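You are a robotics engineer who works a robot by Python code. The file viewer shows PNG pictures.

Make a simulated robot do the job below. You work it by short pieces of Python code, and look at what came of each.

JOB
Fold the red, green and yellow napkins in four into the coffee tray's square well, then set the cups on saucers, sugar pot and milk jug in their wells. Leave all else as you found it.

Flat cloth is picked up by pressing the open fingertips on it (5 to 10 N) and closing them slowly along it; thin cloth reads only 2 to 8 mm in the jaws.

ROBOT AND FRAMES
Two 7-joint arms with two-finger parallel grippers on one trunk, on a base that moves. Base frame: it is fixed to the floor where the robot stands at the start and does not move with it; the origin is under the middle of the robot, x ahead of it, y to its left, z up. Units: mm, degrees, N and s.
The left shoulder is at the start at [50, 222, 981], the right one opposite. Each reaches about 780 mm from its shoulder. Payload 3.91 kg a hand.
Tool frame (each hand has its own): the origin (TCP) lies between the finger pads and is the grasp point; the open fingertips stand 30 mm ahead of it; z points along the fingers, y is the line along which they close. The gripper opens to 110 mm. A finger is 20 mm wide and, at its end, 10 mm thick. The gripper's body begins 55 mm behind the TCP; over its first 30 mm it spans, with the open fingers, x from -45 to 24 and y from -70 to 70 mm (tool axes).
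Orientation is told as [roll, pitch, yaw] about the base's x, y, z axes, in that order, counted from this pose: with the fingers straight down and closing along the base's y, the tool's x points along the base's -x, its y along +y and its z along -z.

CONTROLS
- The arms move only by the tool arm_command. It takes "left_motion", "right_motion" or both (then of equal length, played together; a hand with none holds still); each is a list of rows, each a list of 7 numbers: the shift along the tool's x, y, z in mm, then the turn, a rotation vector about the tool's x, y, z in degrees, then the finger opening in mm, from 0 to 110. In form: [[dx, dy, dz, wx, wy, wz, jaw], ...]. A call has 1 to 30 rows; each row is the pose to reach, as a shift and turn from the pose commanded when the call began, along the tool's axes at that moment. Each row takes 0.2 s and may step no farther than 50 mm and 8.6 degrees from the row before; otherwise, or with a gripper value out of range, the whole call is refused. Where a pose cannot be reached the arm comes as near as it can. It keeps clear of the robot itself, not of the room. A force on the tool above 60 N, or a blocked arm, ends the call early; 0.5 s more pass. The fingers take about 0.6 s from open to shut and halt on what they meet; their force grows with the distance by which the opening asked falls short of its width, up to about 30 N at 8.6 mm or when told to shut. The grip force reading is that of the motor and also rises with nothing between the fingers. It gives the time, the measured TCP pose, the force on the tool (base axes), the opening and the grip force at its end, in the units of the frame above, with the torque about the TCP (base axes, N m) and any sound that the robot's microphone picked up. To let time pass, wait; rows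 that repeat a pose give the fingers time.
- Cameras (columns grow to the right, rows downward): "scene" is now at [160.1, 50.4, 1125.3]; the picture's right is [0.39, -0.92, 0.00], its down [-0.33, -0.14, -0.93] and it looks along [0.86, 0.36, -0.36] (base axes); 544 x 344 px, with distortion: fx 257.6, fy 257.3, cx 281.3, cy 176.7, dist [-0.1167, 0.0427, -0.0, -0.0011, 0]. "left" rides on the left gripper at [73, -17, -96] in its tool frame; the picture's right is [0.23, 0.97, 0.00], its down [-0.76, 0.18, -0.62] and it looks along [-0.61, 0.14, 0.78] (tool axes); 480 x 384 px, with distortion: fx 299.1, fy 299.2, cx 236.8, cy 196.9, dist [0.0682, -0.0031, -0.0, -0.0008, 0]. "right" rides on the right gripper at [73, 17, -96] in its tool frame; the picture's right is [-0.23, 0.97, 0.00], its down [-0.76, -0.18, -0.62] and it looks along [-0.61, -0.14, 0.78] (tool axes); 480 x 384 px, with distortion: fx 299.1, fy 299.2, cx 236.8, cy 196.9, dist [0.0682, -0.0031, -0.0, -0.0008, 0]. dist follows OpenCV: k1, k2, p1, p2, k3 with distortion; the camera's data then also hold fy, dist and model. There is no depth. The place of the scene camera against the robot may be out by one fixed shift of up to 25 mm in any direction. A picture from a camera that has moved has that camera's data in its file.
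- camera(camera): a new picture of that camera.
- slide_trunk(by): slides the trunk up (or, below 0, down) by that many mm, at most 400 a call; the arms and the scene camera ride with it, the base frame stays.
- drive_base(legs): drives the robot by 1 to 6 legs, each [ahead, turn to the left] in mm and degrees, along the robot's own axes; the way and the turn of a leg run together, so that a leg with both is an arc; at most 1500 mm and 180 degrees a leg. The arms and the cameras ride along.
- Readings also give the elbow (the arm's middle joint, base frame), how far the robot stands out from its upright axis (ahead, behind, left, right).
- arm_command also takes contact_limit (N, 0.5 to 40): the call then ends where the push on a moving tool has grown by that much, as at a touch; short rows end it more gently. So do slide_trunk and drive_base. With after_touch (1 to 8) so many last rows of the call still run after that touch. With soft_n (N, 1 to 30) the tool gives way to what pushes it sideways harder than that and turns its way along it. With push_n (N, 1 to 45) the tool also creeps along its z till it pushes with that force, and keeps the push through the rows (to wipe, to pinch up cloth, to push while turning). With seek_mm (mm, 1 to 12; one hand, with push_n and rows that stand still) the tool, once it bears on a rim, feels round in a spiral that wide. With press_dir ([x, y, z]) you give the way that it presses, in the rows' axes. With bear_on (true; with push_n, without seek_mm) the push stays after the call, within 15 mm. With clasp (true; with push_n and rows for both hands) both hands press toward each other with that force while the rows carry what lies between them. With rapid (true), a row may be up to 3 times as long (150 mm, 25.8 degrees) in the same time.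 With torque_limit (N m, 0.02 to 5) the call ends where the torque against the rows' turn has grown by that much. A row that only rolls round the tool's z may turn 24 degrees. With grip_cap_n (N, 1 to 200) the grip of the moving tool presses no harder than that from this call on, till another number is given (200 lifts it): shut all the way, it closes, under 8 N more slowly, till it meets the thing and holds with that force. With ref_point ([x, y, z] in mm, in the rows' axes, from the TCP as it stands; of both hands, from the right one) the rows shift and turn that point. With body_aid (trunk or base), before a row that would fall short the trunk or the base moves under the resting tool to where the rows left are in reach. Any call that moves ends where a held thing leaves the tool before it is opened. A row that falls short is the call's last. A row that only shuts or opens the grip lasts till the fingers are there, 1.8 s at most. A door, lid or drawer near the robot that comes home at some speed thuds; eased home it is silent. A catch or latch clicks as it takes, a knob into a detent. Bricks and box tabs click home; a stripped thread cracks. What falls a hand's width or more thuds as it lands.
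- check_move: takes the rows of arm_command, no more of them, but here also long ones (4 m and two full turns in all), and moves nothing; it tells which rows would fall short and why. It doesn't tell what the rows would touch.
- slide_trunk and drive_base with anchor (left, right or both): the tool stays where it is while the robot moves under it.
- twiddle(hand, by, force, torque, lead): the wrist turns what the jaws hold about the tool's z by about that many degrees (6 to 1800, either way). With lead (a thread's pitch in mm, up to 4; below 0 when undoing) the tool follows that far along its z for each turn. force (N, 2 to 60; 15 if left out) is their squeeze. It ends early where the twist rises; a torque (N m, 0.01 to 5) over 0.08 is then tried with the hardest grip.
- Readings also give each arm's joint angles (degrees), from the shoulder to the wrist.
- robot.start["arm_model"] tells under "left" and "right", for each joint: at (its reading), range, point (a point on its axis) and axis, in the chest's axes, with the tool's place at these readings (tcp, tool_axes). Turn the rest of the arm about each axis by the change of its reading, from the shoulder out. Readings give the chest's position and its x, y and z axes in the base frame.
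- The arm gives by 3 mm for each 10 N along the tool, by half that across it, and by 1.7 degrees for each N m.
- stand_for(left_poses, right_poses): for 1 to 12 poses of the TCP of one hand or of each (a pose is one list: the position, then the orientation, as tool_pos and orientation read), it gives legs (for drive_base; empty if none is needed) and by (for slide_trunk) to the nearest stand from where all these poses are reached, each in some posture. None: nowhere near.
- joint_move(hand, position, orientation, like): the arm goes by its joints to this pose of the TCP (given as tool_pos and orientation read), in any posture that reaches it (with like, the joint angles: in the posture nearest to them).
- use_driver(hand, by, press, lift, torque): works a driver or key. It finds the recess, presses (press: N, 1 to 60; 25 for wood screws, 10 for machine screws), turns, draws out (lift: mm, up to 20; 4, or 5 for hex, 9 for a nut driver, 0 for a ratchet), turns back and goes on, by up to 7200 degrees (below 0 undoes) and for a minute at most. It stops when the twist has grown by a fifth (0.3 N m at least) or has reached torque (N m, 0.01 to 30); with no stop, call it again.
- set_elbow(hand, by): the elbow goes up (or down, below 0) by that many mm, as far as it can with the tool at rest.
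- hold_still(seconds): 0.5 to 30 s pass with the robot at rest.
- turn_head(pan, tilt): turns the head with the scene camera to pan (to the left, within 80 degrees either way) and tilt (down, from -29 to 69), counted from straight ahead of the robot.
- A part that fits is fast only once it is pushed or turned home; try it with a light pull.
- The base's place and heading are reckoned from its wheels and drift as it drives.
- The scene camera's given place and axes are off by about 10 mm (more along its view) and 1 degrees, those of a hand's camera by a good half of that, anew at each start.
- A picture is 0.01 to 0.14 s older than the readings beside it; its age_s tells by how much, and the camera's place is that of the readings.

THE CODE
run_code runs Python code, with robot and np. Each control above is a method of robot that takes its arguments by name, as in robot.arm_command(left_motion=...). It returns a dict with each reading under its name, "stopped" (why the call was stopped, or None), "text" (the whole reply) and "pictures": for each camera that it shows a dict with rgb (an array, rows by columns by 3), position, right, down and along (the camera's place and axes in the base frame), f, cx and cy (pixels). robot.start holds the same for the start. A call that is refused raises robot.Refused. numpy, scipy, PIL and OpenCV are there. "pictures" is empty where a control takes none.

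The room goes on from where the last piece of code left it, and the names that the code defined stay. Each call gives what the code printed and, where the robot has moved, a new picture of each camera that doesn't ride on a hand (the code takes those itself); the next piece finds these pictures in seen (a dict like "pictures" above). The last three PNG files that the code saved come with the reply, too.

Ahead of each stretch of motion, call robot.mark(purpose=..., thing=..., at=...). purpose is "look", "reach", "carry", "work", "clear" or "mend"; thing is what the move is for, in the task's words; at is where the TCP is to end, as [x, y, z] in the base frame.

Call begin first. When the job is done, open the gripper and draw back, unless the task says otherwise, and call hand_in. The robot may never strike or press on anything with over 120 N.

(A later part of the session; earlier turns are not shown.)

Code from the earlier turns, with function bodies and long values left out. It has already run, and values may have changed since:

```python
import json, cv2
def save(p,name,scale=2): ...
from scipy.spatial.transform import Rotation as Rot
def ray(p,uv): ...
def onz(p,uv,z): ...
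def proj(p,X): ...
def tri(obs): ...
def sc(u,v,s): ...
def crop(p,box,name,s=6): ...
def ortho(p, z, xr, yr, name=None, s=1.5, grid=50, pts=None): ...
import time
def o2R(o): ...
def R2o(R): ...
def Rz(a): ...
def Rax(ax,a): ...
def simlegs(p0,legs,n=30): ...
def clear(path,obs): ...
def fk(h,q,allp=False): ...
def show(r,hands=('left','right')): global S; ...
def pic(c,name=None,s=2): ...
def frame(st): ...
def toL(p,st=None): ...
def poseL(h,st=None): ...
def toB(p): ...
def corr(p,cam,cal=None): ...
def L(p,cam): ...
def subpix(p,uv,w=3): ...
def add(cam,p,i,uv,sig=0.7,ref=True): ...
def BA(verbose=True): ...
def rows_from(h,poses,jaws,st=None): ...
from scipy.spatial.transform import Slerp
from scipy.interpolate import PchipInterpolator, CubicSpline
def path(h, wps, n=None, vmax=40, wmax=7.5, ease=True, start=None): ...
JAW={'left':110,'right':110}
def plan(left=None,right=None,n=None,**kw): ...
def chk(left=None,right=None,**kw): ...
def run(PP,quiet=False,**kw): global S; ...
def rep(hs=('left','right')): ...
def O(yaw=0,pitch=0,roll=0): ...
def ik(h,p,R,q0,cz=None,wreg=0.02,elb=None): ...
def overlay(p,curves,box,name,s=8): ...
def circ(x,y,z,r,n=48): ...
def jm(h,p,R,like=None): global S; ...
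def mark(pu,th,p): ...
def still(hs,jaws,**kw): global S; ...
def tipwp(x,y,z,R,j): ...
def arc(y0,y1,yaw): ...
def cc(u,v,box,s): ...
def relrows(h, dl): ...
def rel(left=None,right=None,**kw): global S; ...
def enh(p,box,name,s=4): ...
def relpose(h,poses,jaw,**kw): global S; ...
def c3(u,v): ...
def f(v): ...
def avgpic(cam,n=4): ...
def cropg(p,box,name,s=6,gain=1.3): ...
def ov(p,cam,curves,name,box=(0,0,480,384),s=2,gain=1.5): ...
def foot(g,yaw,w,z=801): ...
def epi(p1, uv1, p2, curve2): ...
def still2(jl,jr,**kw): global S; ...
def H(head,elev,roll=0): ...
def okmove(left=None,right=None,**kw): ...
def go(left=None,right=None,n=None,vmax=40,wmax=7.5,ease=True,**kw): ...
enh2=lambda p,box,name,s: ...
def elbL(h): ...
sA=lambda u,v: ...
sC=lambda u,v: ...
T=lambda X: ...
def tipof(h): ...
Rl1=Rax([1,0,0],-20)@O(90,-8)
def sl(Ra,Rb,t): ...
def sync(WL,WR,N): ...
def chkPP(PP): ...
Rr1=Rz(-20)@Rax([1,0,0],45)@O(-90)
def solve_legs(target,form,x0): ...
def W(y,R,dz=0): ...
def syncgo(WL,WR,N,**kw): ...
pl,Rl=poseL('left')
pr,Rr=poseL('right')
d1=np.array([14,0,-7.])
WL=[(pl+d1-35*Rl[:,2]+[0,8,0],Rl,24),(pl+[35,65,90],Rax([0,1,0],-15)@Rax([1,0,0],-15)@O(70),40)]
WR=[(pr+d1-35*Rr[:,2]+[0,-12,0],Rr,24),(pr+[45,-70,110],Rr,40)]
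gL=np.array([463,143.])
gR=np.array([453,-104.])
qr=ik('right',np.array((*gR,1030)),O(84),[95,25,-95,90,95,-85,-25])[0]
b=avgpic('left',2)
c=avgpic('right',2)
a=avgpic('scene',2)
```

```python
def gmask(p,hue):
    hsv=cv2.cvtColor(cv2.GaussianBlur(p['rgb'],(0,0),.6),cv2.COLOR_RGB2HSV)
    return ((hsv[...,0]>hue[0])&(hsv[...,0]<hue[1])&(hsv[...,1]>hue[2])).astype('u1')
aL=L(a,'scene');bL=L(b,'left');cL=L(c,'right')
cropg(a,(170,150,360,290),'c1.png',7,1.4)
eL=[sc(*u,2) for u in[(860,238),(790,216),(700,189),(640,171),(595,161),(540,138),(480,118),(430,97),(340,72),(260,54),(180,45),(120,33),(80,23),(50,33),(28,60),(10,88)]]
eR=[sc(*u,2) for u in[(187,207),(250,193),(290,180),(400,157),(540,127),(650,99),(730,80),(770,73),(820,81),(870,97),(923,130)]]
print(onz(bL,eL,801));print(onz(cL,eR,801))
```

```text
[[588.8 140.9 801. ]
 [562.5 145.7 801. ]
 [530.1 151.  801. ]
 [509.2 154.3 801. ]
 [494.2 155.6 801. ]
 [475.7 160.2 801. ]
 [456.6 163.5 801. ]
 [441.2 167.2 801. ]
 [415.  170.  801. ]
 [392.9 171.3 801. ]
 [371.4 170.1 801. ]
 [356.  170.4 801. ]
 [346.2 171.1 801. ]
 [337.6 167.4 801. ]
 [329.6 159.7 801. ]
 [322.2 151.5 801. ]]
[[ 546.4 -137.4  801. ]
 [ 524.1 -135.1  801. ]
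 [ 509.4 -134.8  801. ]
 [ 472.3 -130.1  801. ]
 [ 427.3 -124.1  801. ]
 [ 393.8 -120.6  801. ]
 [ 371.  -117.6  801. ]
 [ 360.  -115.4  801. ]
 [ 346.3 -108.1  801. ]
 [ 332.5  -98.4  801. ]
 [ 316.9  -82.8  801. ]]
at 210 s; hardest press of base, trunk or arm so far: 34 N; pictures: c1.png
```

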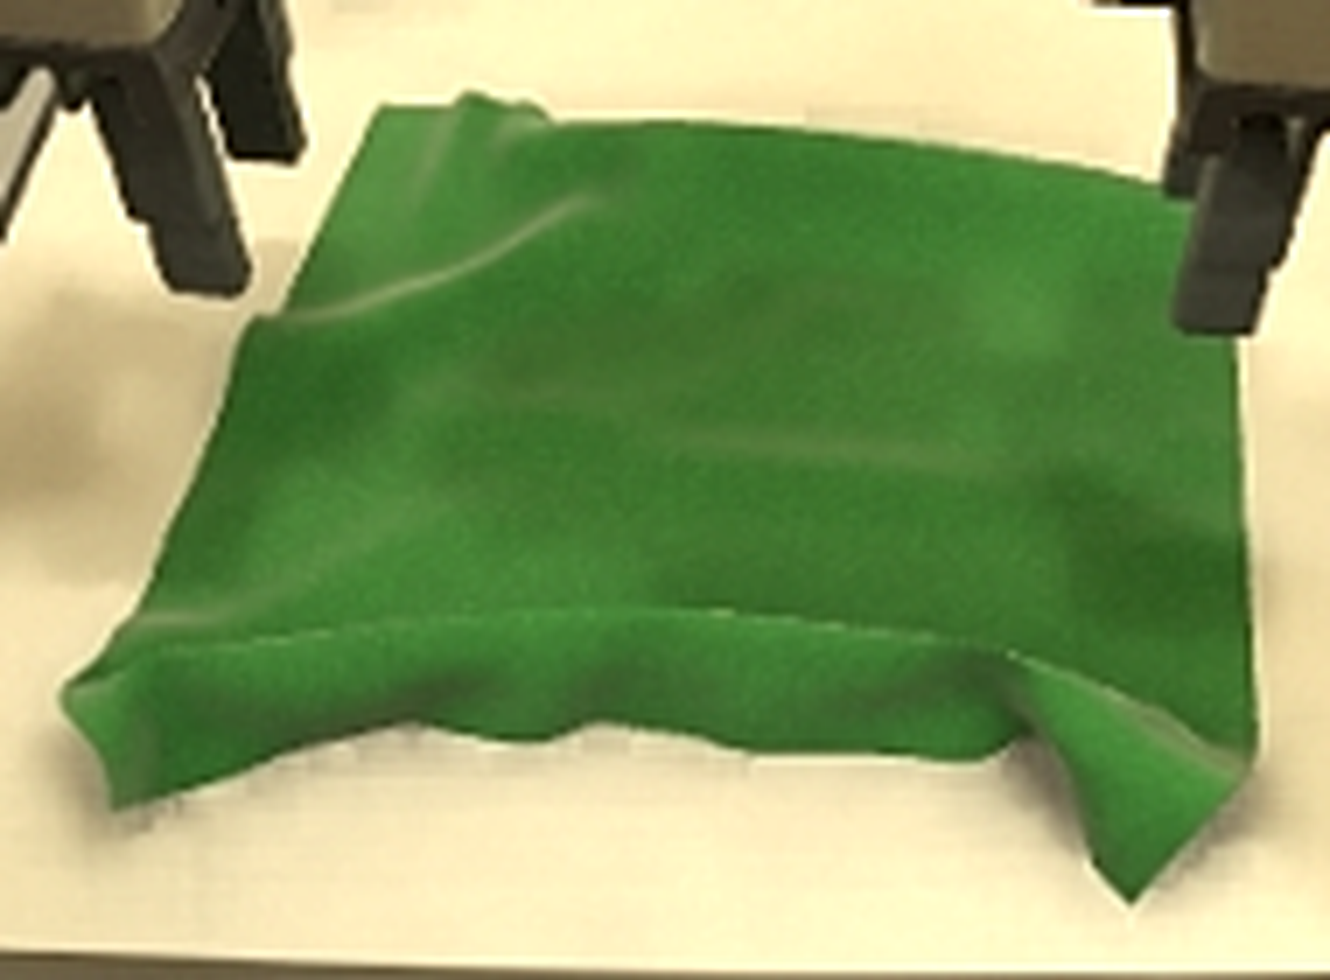

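```python
gL=np.array([447,144.]);gR=np.array([453,-105.5])
mark('work','green napkin',(*gR,831))
go(left=[tipwp(*gL,840,O(-92),36),tipwp(*gL,805,O(-92),36)],right=[tipwp(*gR,840,O(88),36),tipwp(*gR,805,O(88),36)],vmax=25)
still(['left','right'],[36]*4,push_n=7)
still(['left','right'],[30,23,16,9,0],push_n=7)
b=pic('left');c=pic('right');cropg(b,(90,40,430,300),'l.png',3,1.4);cropg(c,(70,60,410,320),'r.png',3,1.3)
```

```text
t 211.5 stopped: None chestz 1112.6 ["left joints allow a turn about the tool's z of: [140.0, -220.0]", "right joints allow a turn about the tool's z of: [190.0, -150.0]", 'hardest press of base, trunk or arm so far: 34 N', 'stops so far: 1']
  left [447.1 144.1 833.7] [ -0.1   0.2 -92.3] F [-1.   0.2  0.8] w 35.8 g 0.0 q [ 66  36 -74  98  71 -94 -33]
  right [ 452.8 -105.7  834.6] [-0.1  0.2 87.4] F [ 0.6  2.3 -0.9] w 34.7 g 0.1 q [  85   30 -100   94   84  -78  -22]
t 212.5 stopped: None chestz 1112.7 ["left joints allow a turn about the tool's z of: [140.0, -220.0]", "right joints allow a turn about the tool's z of: [190.0, -150.0]", 'hardest press of base, trunk or arm so far: 34 N', 'stops so far: 1']
  left [447.7 143.9 830.5] [  0.1   0.2 -92.3] F [-1.3  1.   7.1] w 35.8 g 0.1 q [ 65  36 -74  98  70 -93 -34]
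  right [ 453.3 -105.3  831.1] [ 0.   0.3 87.4] F [0.1 1.3 7.3] w 34.7 g 0.1 q [  84   29 -100   94   84  -78  -22]
t 219.3 stopped: None chestz 1112.6 ["left joints allow a turn about the tool's z of: [140.0, -220.0]", "right joints allow a turn about the tool's z of: [190.0, -150.0]", 'hardest press of base, trunk or arm so far: 34 N', 'stops so far: 1']
  left [447.7 143.2 830.5] [  0.3   0.1 -92.1] F [-2.1  0.8  8.2] w 2.2 g 14.0 q [ 65  36 -74  98  70 -93 -33]
  right [ 453.9 -105.3  831.1] [-0.2 -0.1 87.8] F [1.  1.6 6.7] w 2.2 g 11.4 q [ 84  30 -99  94  84 -78 -23]
at 219 s; hardest press of base, trunk or arm so far: 34 N; pictures: scene, l.png, r.png
```

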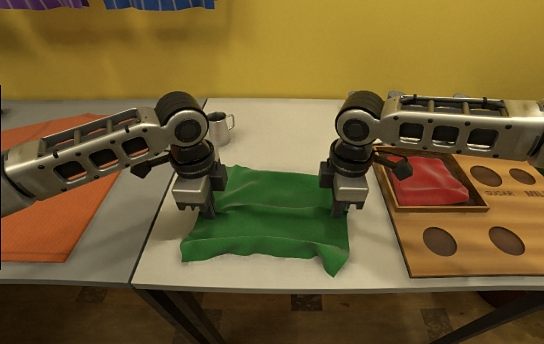

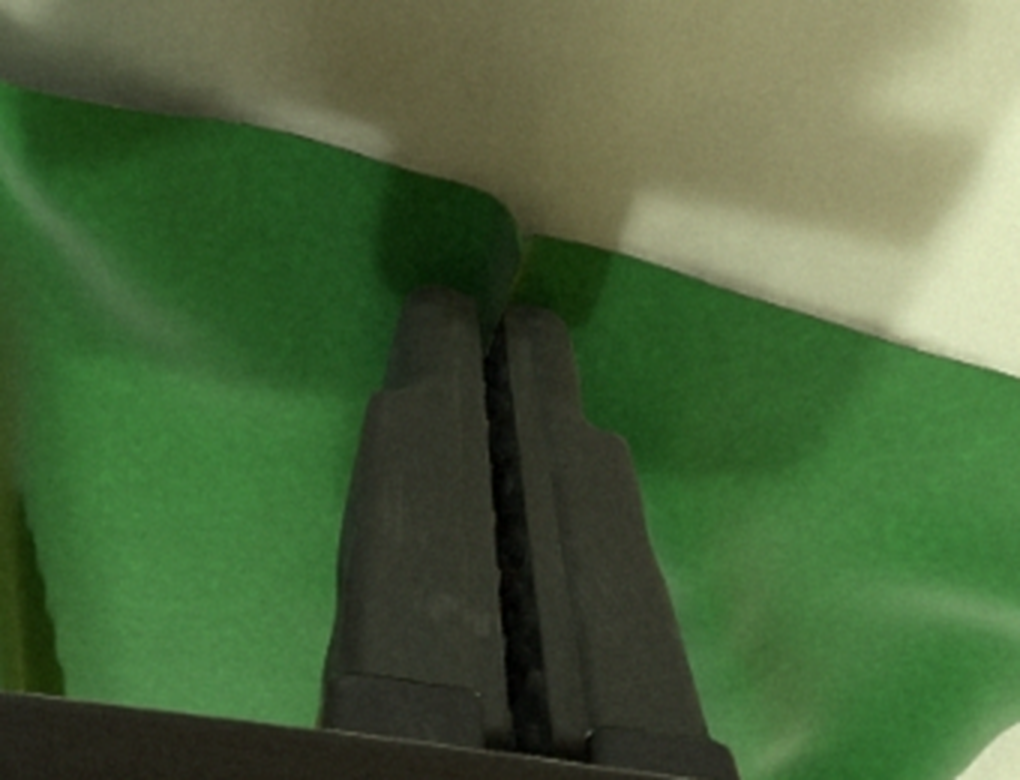

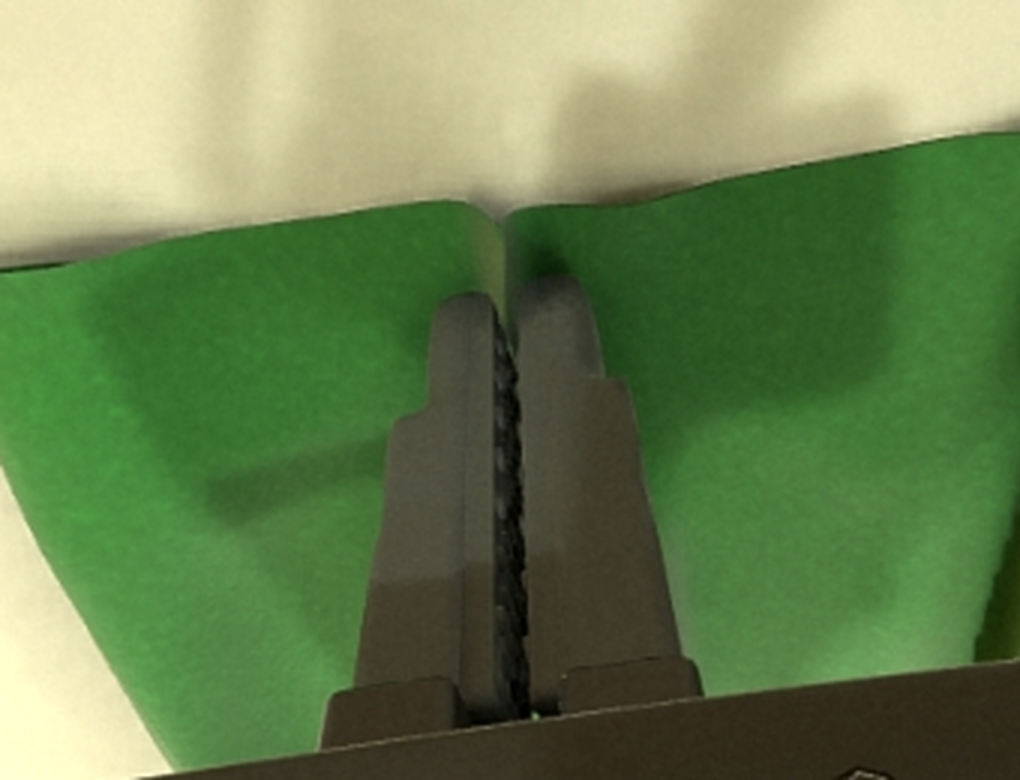

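```python
mark('work','green napkin',(400,-105,1015))
go(left=[tipwp(440,144,830,O(-92),0),tipwp(405,145,895,O(-90,-4),0),tipwp(400,145,990,O(-90,-10),0)],right=[tipwp(445,-105,830,O(88),0),tipwp(406,-105,895,O(90,-4),0),tipwp(400,-105,990,O(90,-10),0)],vmax=22)
time.sleep(1.2)
b=pic('left');c=pic('right');a=avgpic('scene',2);cropg(a,(130,100,410,260),'c1.png',4,1.6);cropg(b,(100,0,380,280),'l.png',3,1.4);cropg(c,(100,0,380,280),'r.png',3,1.3)
```

```text
t 222.0 stopped: None chestz 1112.4 ["left joints allow a turn about the tool's z of: [150.0, -180.0]", "right joints allow a turn about the tool's z of: [180.0, -160.0]", 'hardest press of base, trunk or arm so far: 34 N', 'stops so far: 1']
  left [ 394.6  146.2 1016.8] [  9.8  -0.3 -89.9] F [-2.1 -0.6  1.4] w 2.2 g 14.0 q [  93   44  -74  118   91 -102  -16]
  right [ 394.8 -104.8 1016.3] [-9.6 -0.1 89.9] F [0.6 1.9 0.2] w 2.2 g 11.1 q [104  37 -88 116  96 -93 -11]
at 223 s; hardest press of base, trunk or arm so far: 34 N; pictures: scene, c1.png, l.png, r.png
```

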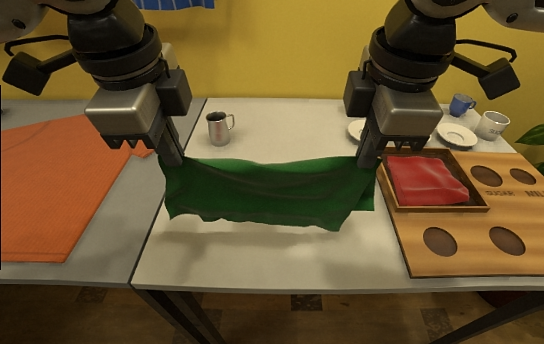

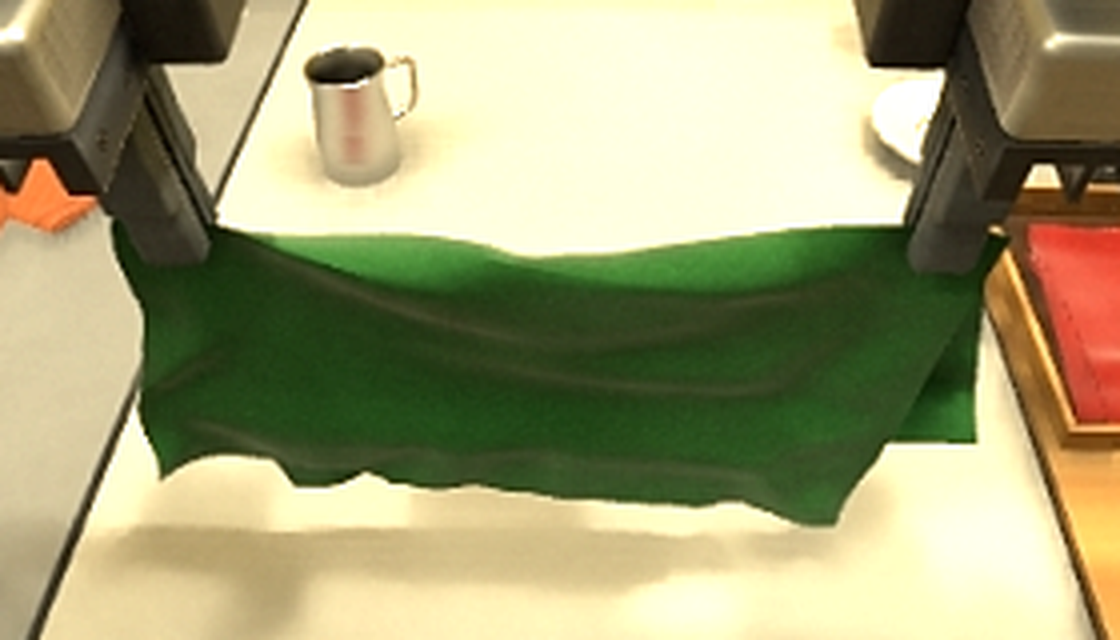

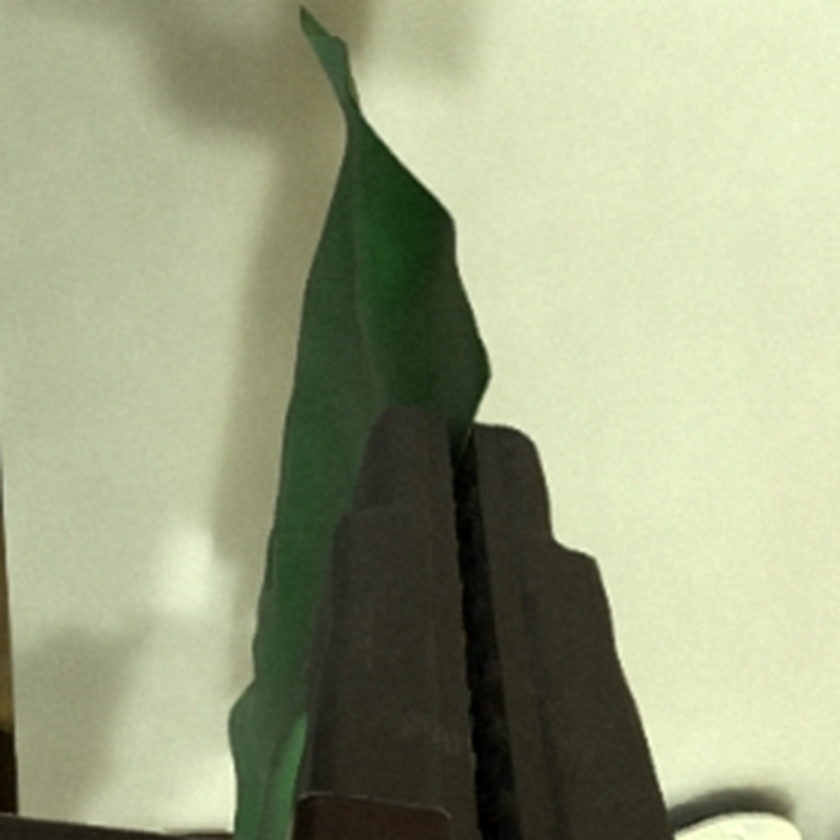

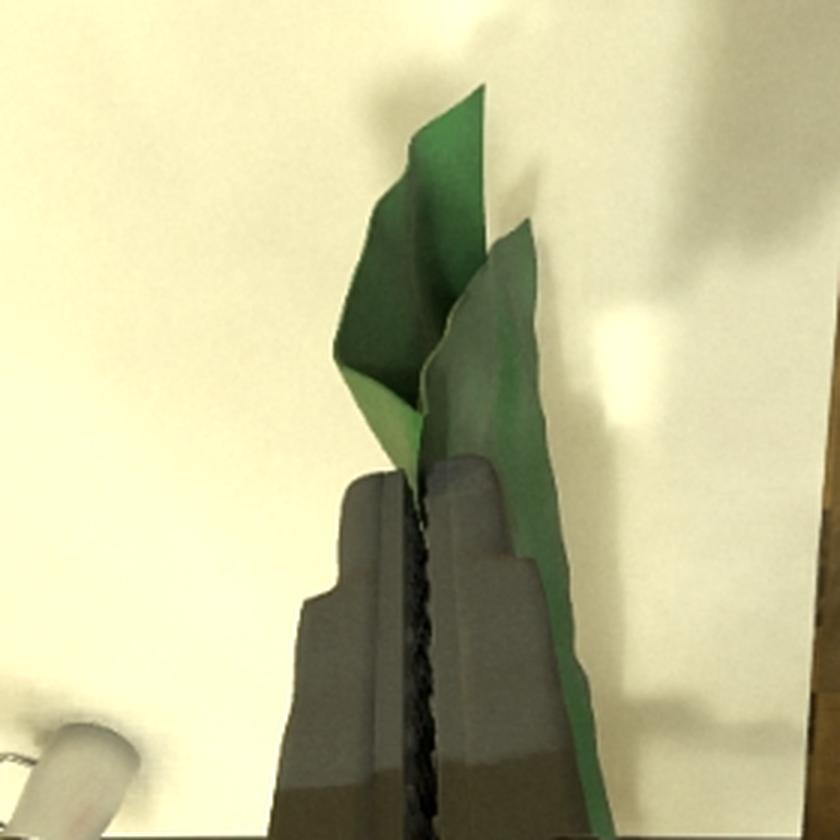

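```python
aL=L(a,'scene');bL=L(b,'left');cL=L(c,'right')
print('D',tri([(aL,cc(835,524,(130,100),4)),(cL,cc(527,218,(100,0),3))]))
print('farR',tri([(aL,cc(977,442,(130,100),4)),(cL,cc(485,85,(100,0),3))]))
print('A',tri([(aL,cc(162,480,(130,100),4)),(bL,cc(303,5,(100,0),3))]))
print('topR',tri([(aL,cc(1007,236,(130,100),4)),(cL,cc(335,355,(100,0),3))]))
print(tipof('left'),tipof('right'))
for u in[(162,480),(230,455),(300,486),(370,474),(550,495),(740,502),(835,524),(890,442),(977,442)]:
    d=ray(aL,cc(*u,(130,100),4))[0];print(aL['position']+d*(402-aL['position'][0])/d[0])
```

```text
D (array([394.3, -97. , 826.8]), [0.1, 0.1])
farR (array([ 393.1, -144. ,  887.6]), [0.1, 0.1])
A (array([381.4, 183. , 872.2]), [0.7, 0.7])
topR (array([ 408.6, -132.3,  983.4]), [0.1, 0.1])
[399.7 146.  987.2] [ 399.8 -104.8  986.7]
[402.  197.7 843.2]
[402.  161.9 862.7]
[402.  136.5 840.9]
[402.  104.2 850.8]
[402.   27.9 836.9]
[402.  -55.2 832.4]
[ 402.  -100.4  814.6]
[ 402.  -112.5  876.1]
[ 402.  -149.3  876. ]
at 223 s; hardest press of base, trunk or arm so far: 34 N; pictures: none, as the robot has not moved
```

```python
mark('mend','green napkin',(510,-101,845))
def Wl(x,z,t): return (tipwp(x+42*min(1,t*2.5),146,z,O(-90-9.5*min(1,t*2.5),-8+18*t),0),tipwp(x,-105+3.5*min(1,t*2.5),z,O(90-9.5*min(1,t*2.5),-8+24*t),0))
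Ws=[Wl(352,975,.1),Wl(352,948,.3),Wl(372,912,.45),Wl(425,862,.65),Wl(485,826,.9),Wl(508,816,1)]
syncgo([w[0] for w in Ws],[w[1] for w in Ws],20)
b=pic('left');c=pic('right');a=avgpic('scene',2);ortho(L(a,'scene'),802,(290,640),(-220,260),'o1.png',2.4,50);cropg(b,(0,0,380,280),'l.png',3,1.4);cropg(c,(100,0,480,280),'r.png',3,1.3)
```

```text
every row is in reach
t 227.2 stopped: None chestz 1111.5 ["left joints allow a turn about the tool's z of: [100.0, -240.0]", "right joints allow a turn about the tool's z of: [210.0, -130.0]", 'hardest press of base, trunk or arm so far: 34 N', 'stops so far: 1']
  left [555.2 145.6 845.1] [-10.   -1.4 -99.6] F [-1.6 -0.   1. ] w 2.2 g 14.6 q [ 79  16 -84  49  85 -94 -67]
  right [ 516.1 -102.3  845.2] [15.6  2.8 80.9] F [ 0.3  0.4 -0.9] w 2.2 g 11.3 q [ 83  14 -95  55  99 -93 -40]
at 227 s; hardest press of base, trunk or arm so far: 34 N; pictures: scene, o1.png, l.png, r.png
```

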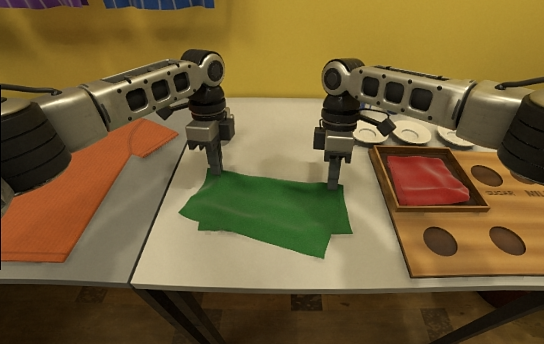

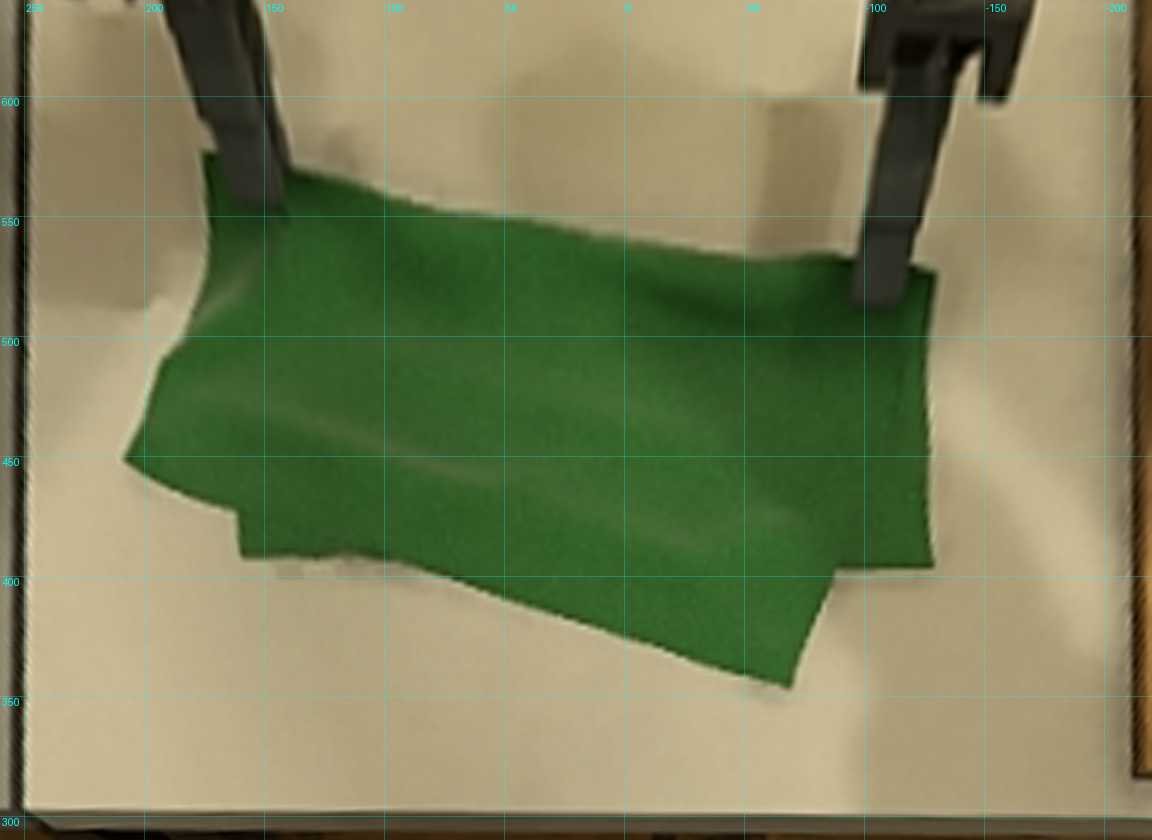

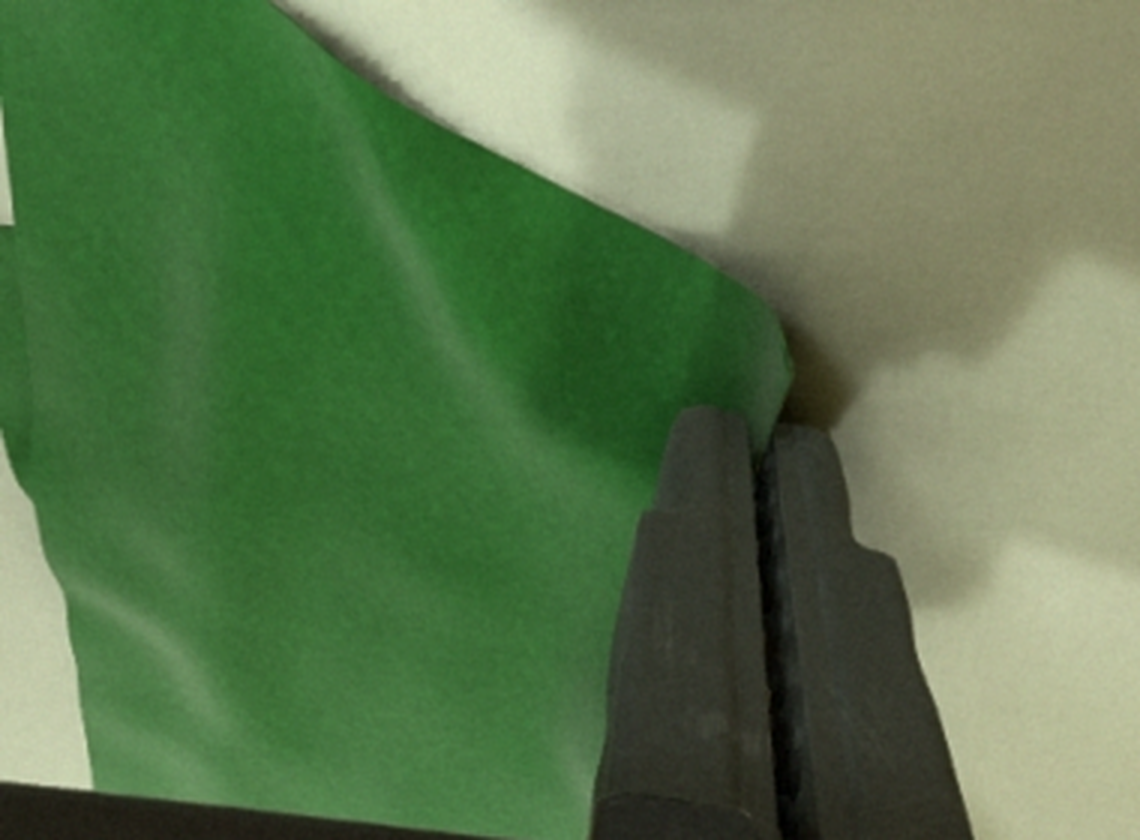

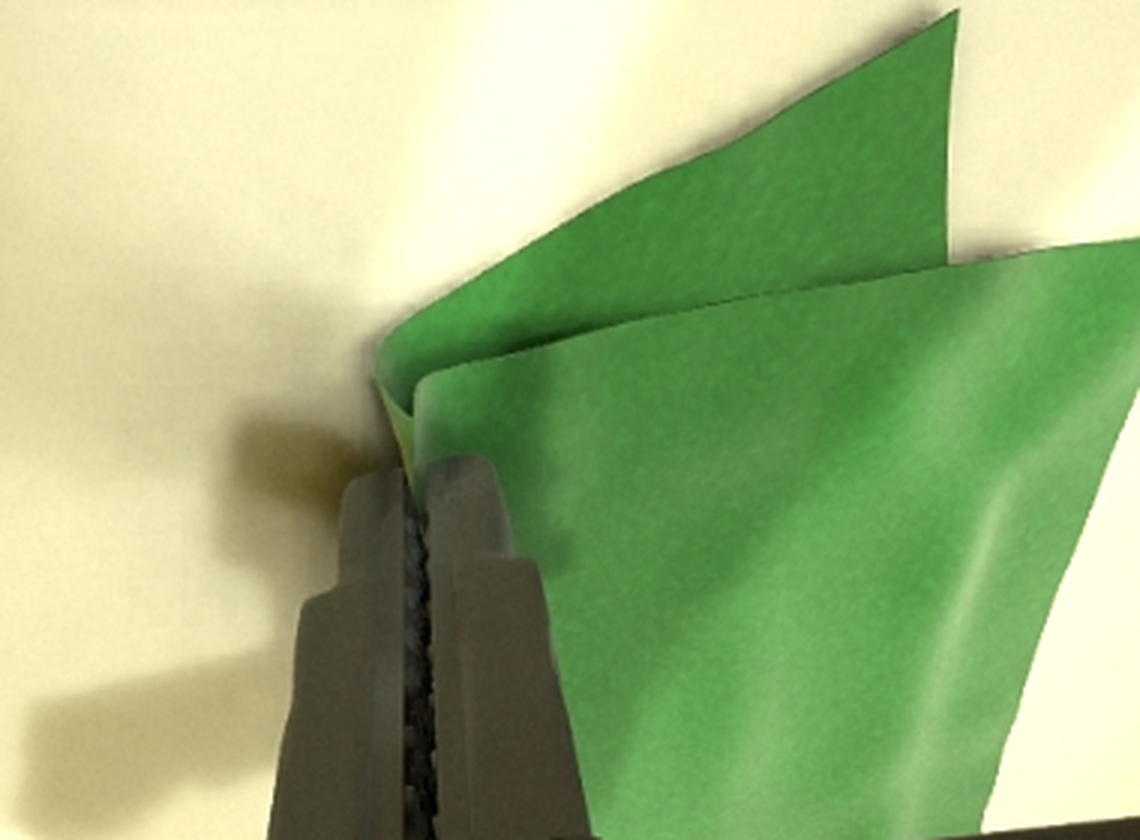

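```python
pl,Rl=poseL('left');pr,Rr=poseL('right')
go(left=[(pl,Rl,26)],right=[(pr,Rr,26)],n=1,hold=1,quiet=True)
A_=np.array([449,208.]);D_=np.array([354,-69.]);e=(D_-A_)/np.linalg.norm(D_-A_);n_=np.array([-e[1],e[0]]);hd=np.degrees(np.arctan2(n_[1],n_[0]));print(n_,hd)
gL=A_+17*e+19*n_;gR=D_-20*e+19*n_
mark('reach','green napkin',(*gR,831))
go(left=[(pl-35*Rl[:,2],Rl,28),tipwp(*gL,860,O(hd-90),28)],right=[(pr-35*Rr[:,2],Rr,28),tipwp(440,-80,875,O(hd+92,5),28),tipwp(*gR,860,O(hd+90),28)],vmax=30)
b=avgpic('left',2);c=avgpic('right',2)
ov(b,'left',foot(gL,hd-90,28),'l.png',gain=1.3);ov(c,'right',foot(gR,hd+90,28),'r.png',gain=1.2)
```

```text
[ 0.9 -0.3] -18.92993244367933
t 230.2 stopped: None chestz 1111.9 ["left joints allow a turn about the tool's z of: [110.0, -230.0]", "right joints allow a turn about the tool's z of: [160.0, -180.0]", 'hardest press of base, trunk or arm so far: 34 N', 'stops so far: 1']
  left [461.2 185.5 890.2] [   0.2   -0.1 -108.5] F [-2.1 -0.7  1. ] w 26.0 g 0.0 q [ 81  43 -83  98  83 -91 -54]
  right [379.1 -55.6 889.6] [ 0.1  0.2 70.9] F [-0.3  2.5 -0.6] w 29.1 g 0.0 q [ 91  26 -98 110  89 -83  12]
at 230 s; hardest press of base, trunk or arm so far: 34 N; pictures: scene, l.png, r.png
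```

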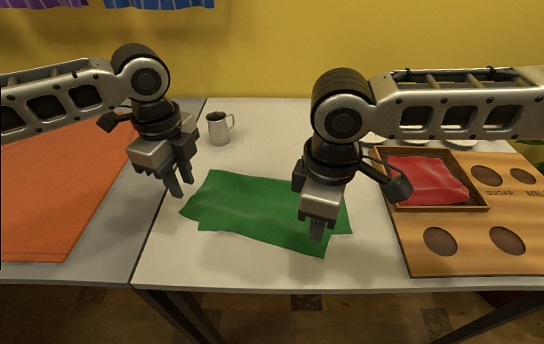

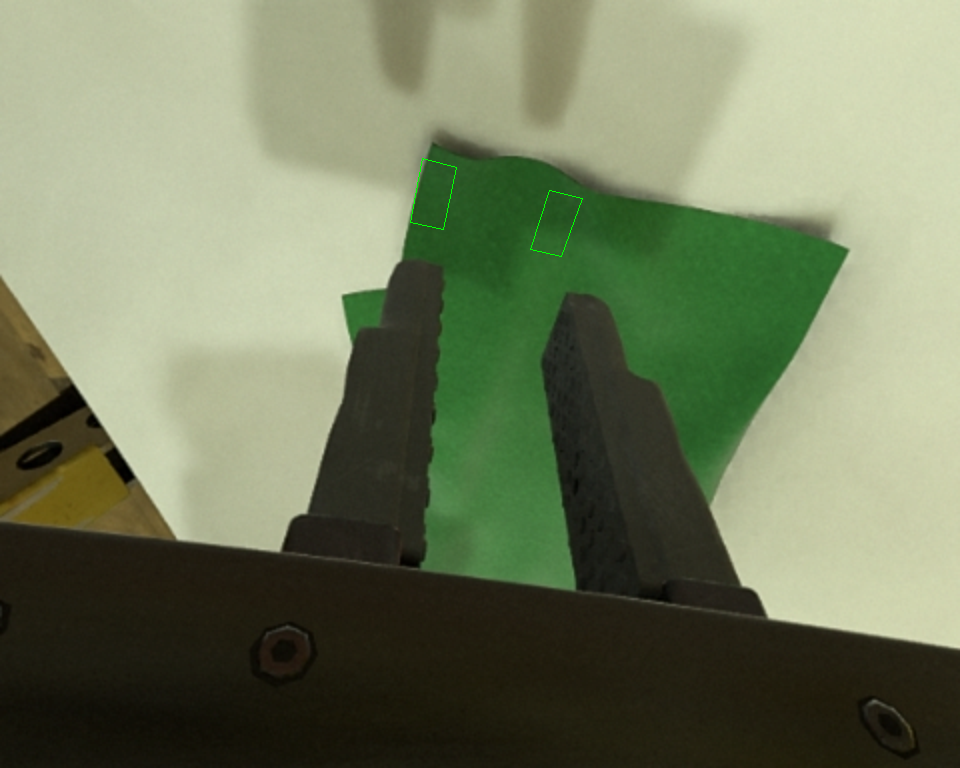

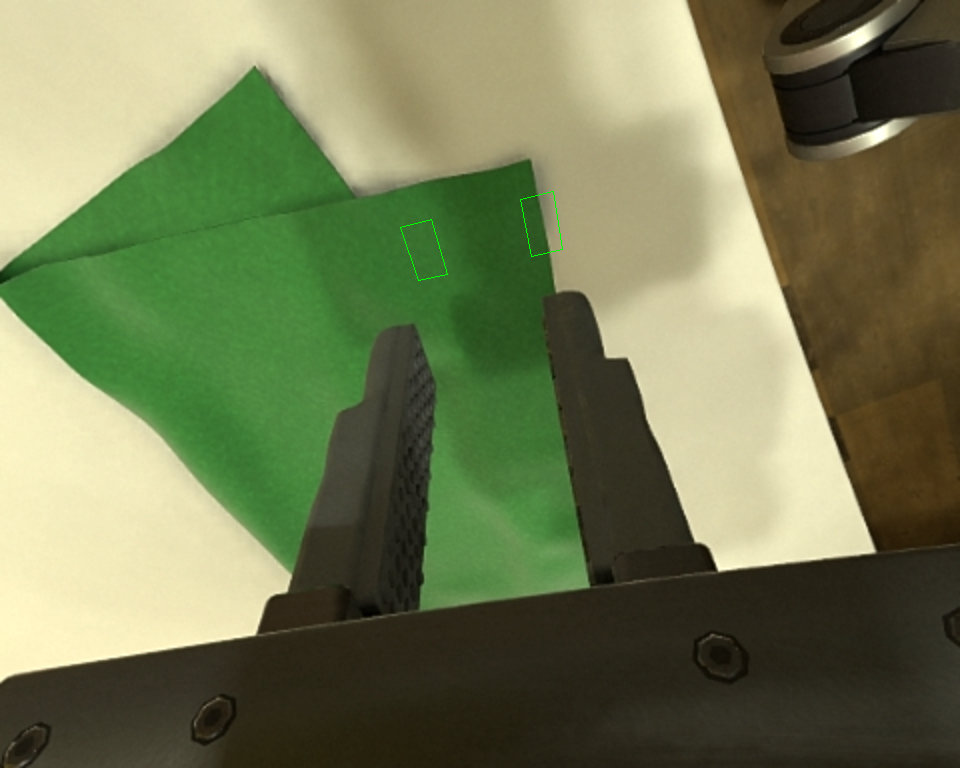

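```python
gL=gL-3*n_
mark('mend','green napkin',(*gR,831))
def pinch2(WL,WR,w,push=7):
    go(left=WL,right=WR,vmax=25,quiet=True)
    hs=[h for h,W_ in(('left',WL),('right',WR)) if W_]
    still(hs,[w]*4+list(np.round(np.linspace(w,0,6)[1:])),push_n=push)
pinch2([tipwp(*gL,804.5,O(hd-90),28)],[tipwp(*gR,804.5,O(hd+90),28)],28)
b=pic('left');c=pic('right');a=avgpic('scene',2);ortho(L(a,'scene'),802,(290,640),(-220,260),'o1.png',2.4,50);cropg(b,(90,40,430,300),'l.png',3,1.4);cropg(c,(70,0,410,280),'r.png',3,1.3)
```

```text
t 239.1 stopped: None chestz 1111.9 ["left joints allow a turn about the tool's z of: [110.0, -230.0]", "right joints allow a turn about the tool's z of: [160.0, -180.0]", 'hardest press of base, trunk or arm so far: 34 N', 'stops so far: 1']
  left [460.2 187.2 830.6] [   0.     0.2 -109.2] F [-3.6  0.5  8.2] w 8.7 g 11.0 q [ 74  42 -86  96  78 -85 -55]
  right [379.8 -55.8 831.3] [-0.4 -0.3 71. ] F [0.9 2.5 5.9] w 1.7 g 25.1 q [  85   26 -102  108   81  -78   12]
at 239 s; hardest press of base, trunk or arm so far: 34 N; pictures: scene, o1.png, l.png, r.png
```

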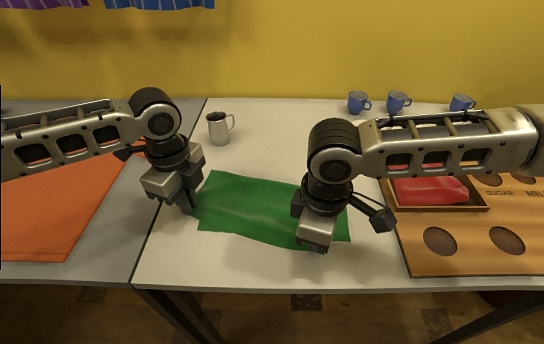

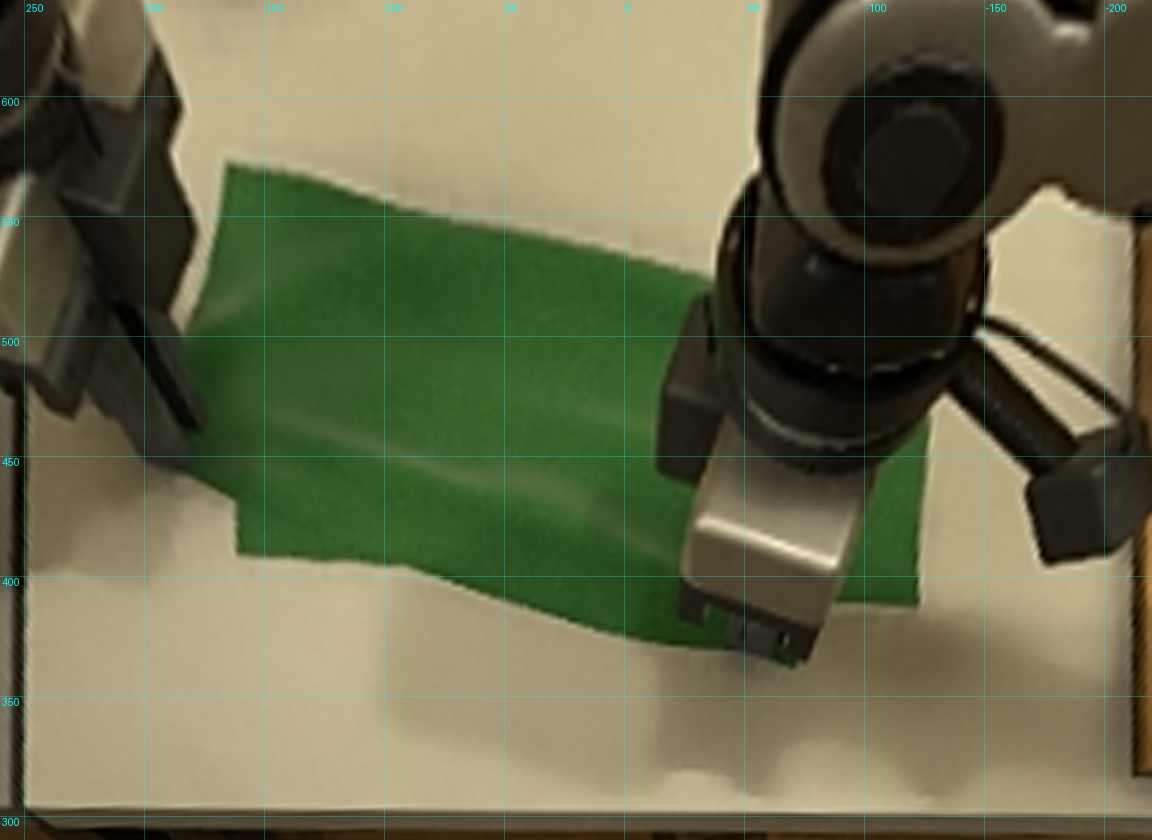

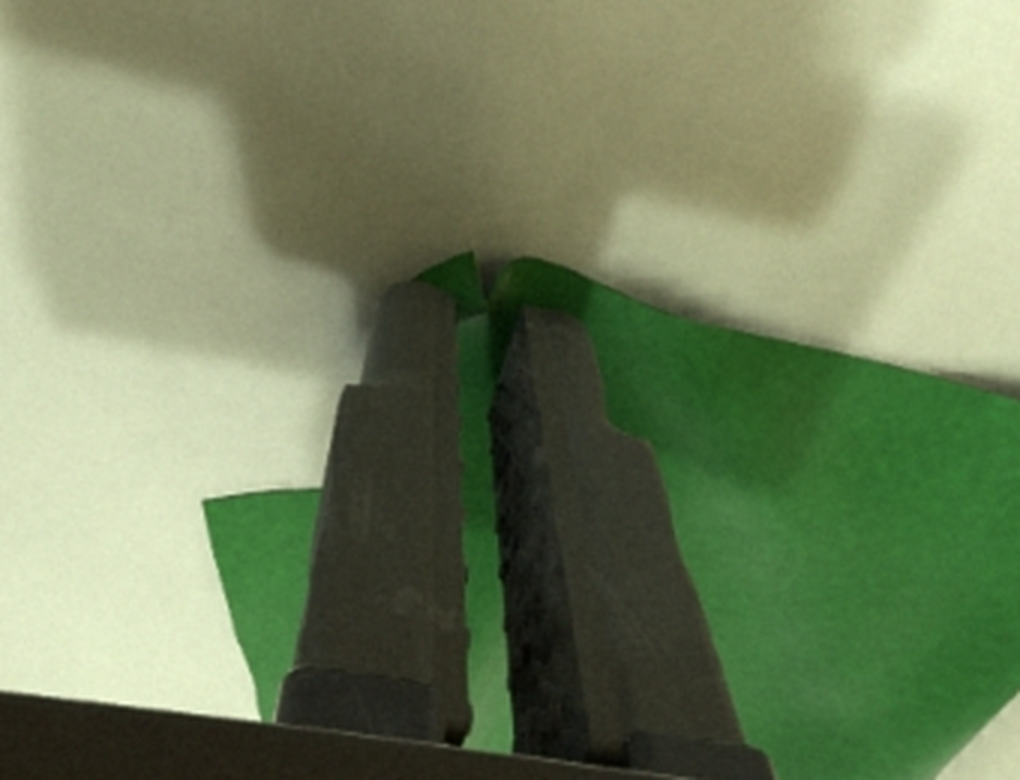

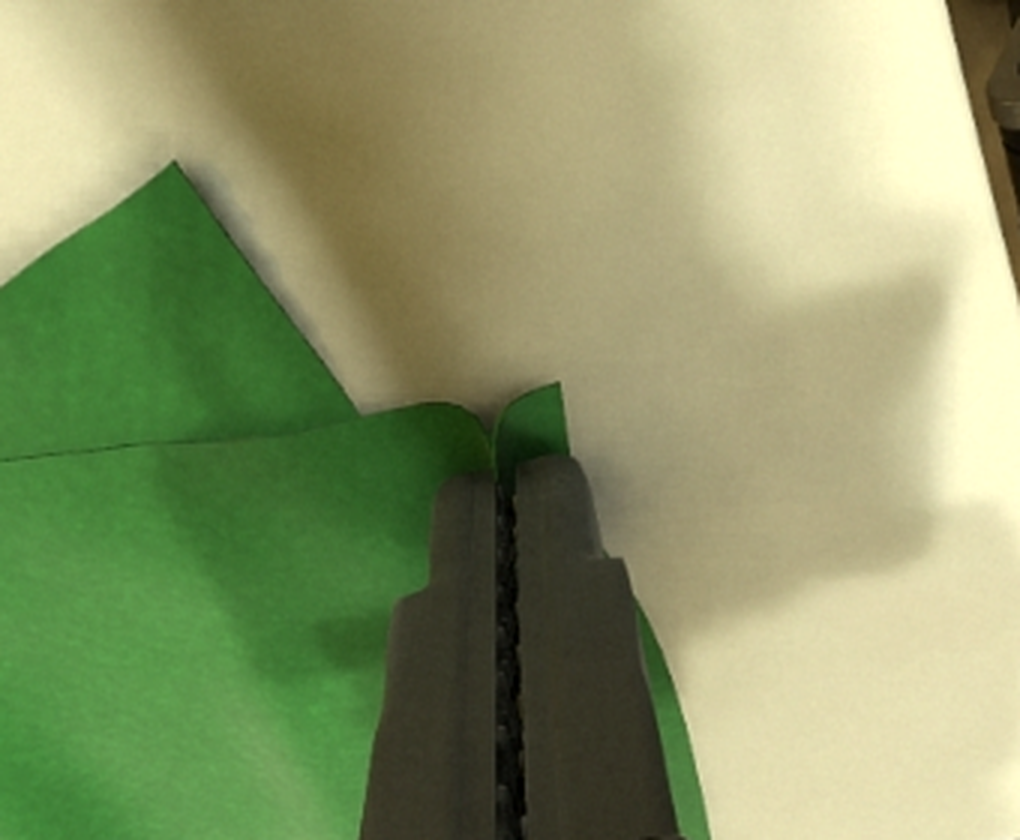

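```python
pl,Rl=poseL('left');pr,Rr=poseL('right')
go(left=[(pl+[3,-1,10],Rl,0),(pl+[12,-5,30],Rl,0)],right=[(pr+[3,-1,10],Rr,0),(pr+[14,-5,36],Rr,0)],n=4)
b=pic('left');c=pic('right');cropg(b,(90,40,430,300),'l.png',3,1.4);cropg(c,(70,0,410,280),'r.png',3,1.3)
```

```text
t 240.4 stopped: None chestz 1111.9 ["left joints allow a turn about the tool's z of: [110.0, -230.0]", "right joints allow a turn about the tool's z of: [160.0, -180.0]", 'hardest press of base, trunk or arm so far: 34 N', 'stops so far: 1']
  left [470.5 182.6 857.2] [  -0.3    0.1 -109.3] F [-1.4 -0.5 -0.2] w 1.4 g 30.1 q [ 77  41 -84  94  80 -88 -56]
  right [392.7 -61.1 863.6] [ 0.   0.  70.9] F [-0.4  3.1 -0.9] w 1.7 g 25.2 q [ 88  27 -99 106  85 -81   9]
at 240 s; hardest press of base, trunk or arm so far: 34 N; pictures: scene, l.png, r.png
```

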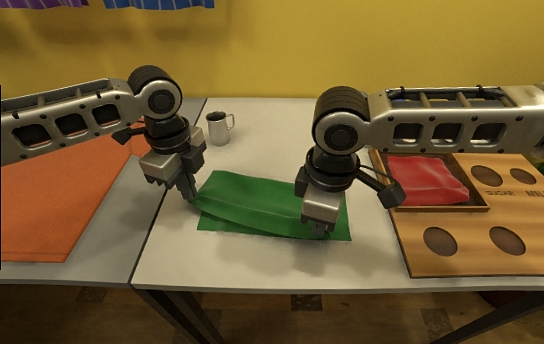

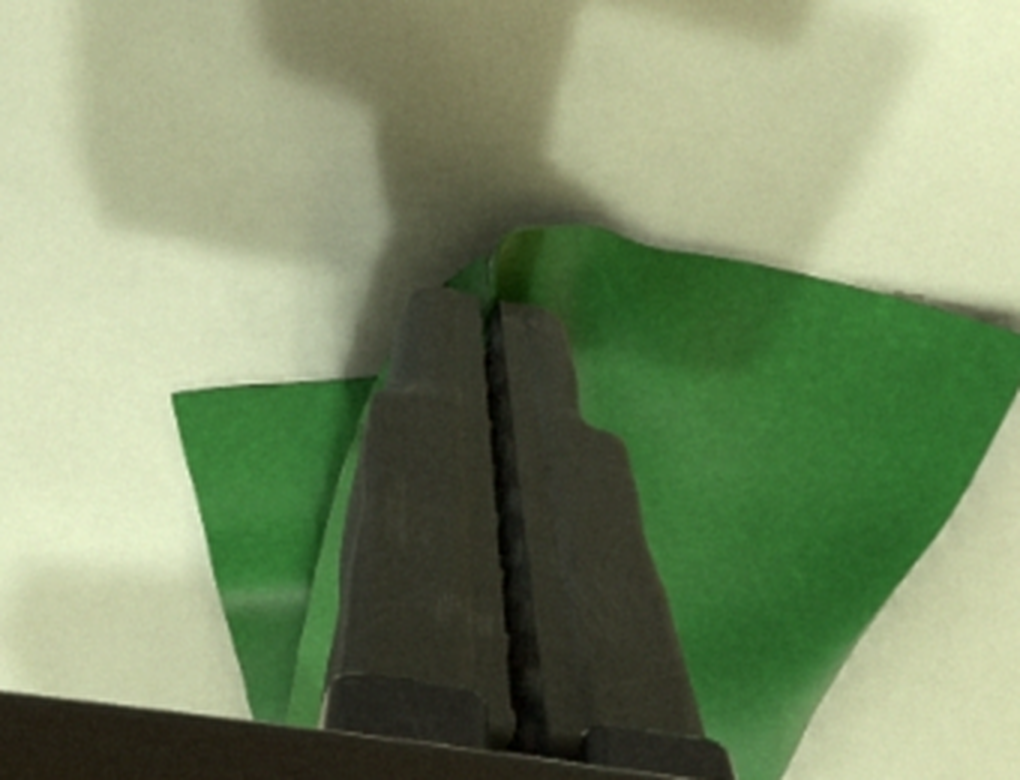

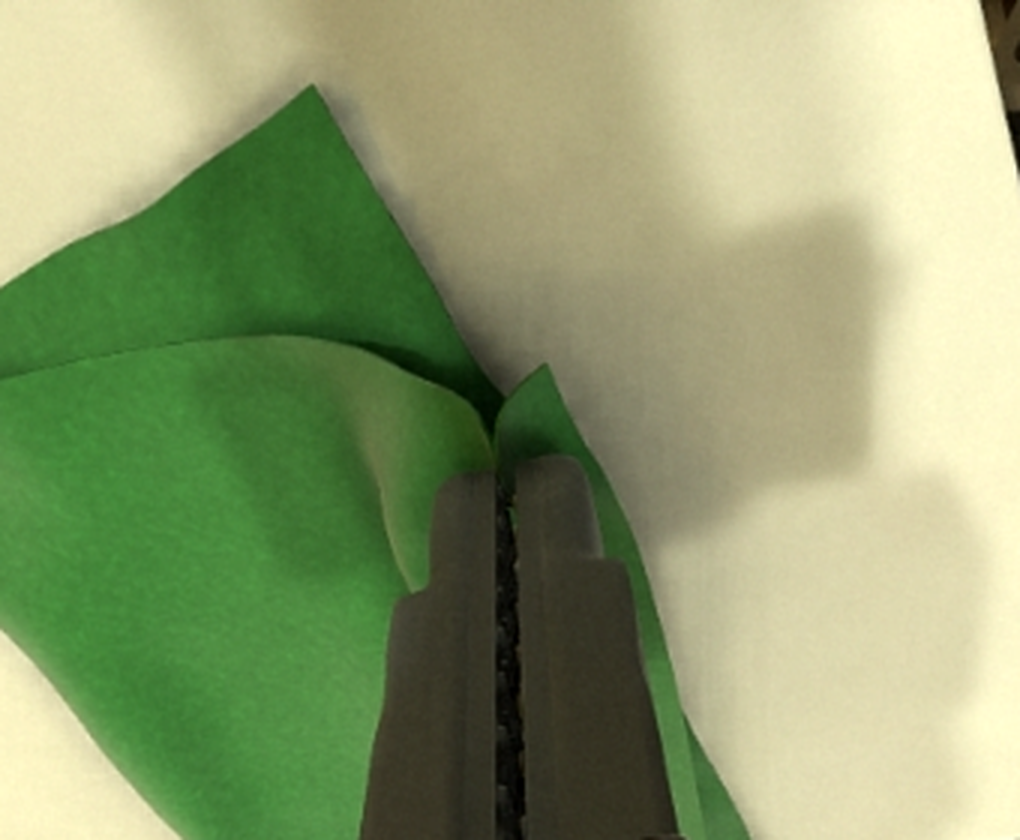

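```python
WL=[tipwp(505,168,872,O(-103),0),tipwp(562,142,892,O(-94),0)]
WR=[tipwp(455,-86,902,O(77),0),tipwp(548,-110,900,O(86),0)]
syncgo(WL,WR,11)
b=pic('left');c=pic('right');a=avgpic('scene',2);ortho(L(a,'scene'),802,(290,640),(-220,260),'o1.png',2.4,50);cropg(b,(0,0,480,300),'l.png',2,1.4);cropg(c,(0,0,480,300),'r.png',2,1.3)
```

```text
every row is in reach
t 243.1 stopped: None chestz 1112.0 ["left joints allow a turn about the tool's z of: [120.0, -220.0]", "right joints allow a turn about the tool's z of: [210.0, -130.0]", 'hardest press of base, trunk or arm so far: 34 N', 'stops so far: 1']
  left [562.1 142.4 922.1] [  0.2  -0.1 -93.8] F [-1.9  0.5  0.7] w 1.4 g 30.6 q [ 85  22 -80  64  82 -95 -53]
  right [ 548.2 -110.   930. ] [-0.2 -0.2 86.2] F [-0.8  2.6 -0.3] w 1.7 g 25.4 q [ 92  20 -92  67  93 -89 -39]
at 243 s; hardest press of base, trunk or arm so far: 34 N; pictures: scene, o1.png, l.png, r.png
```

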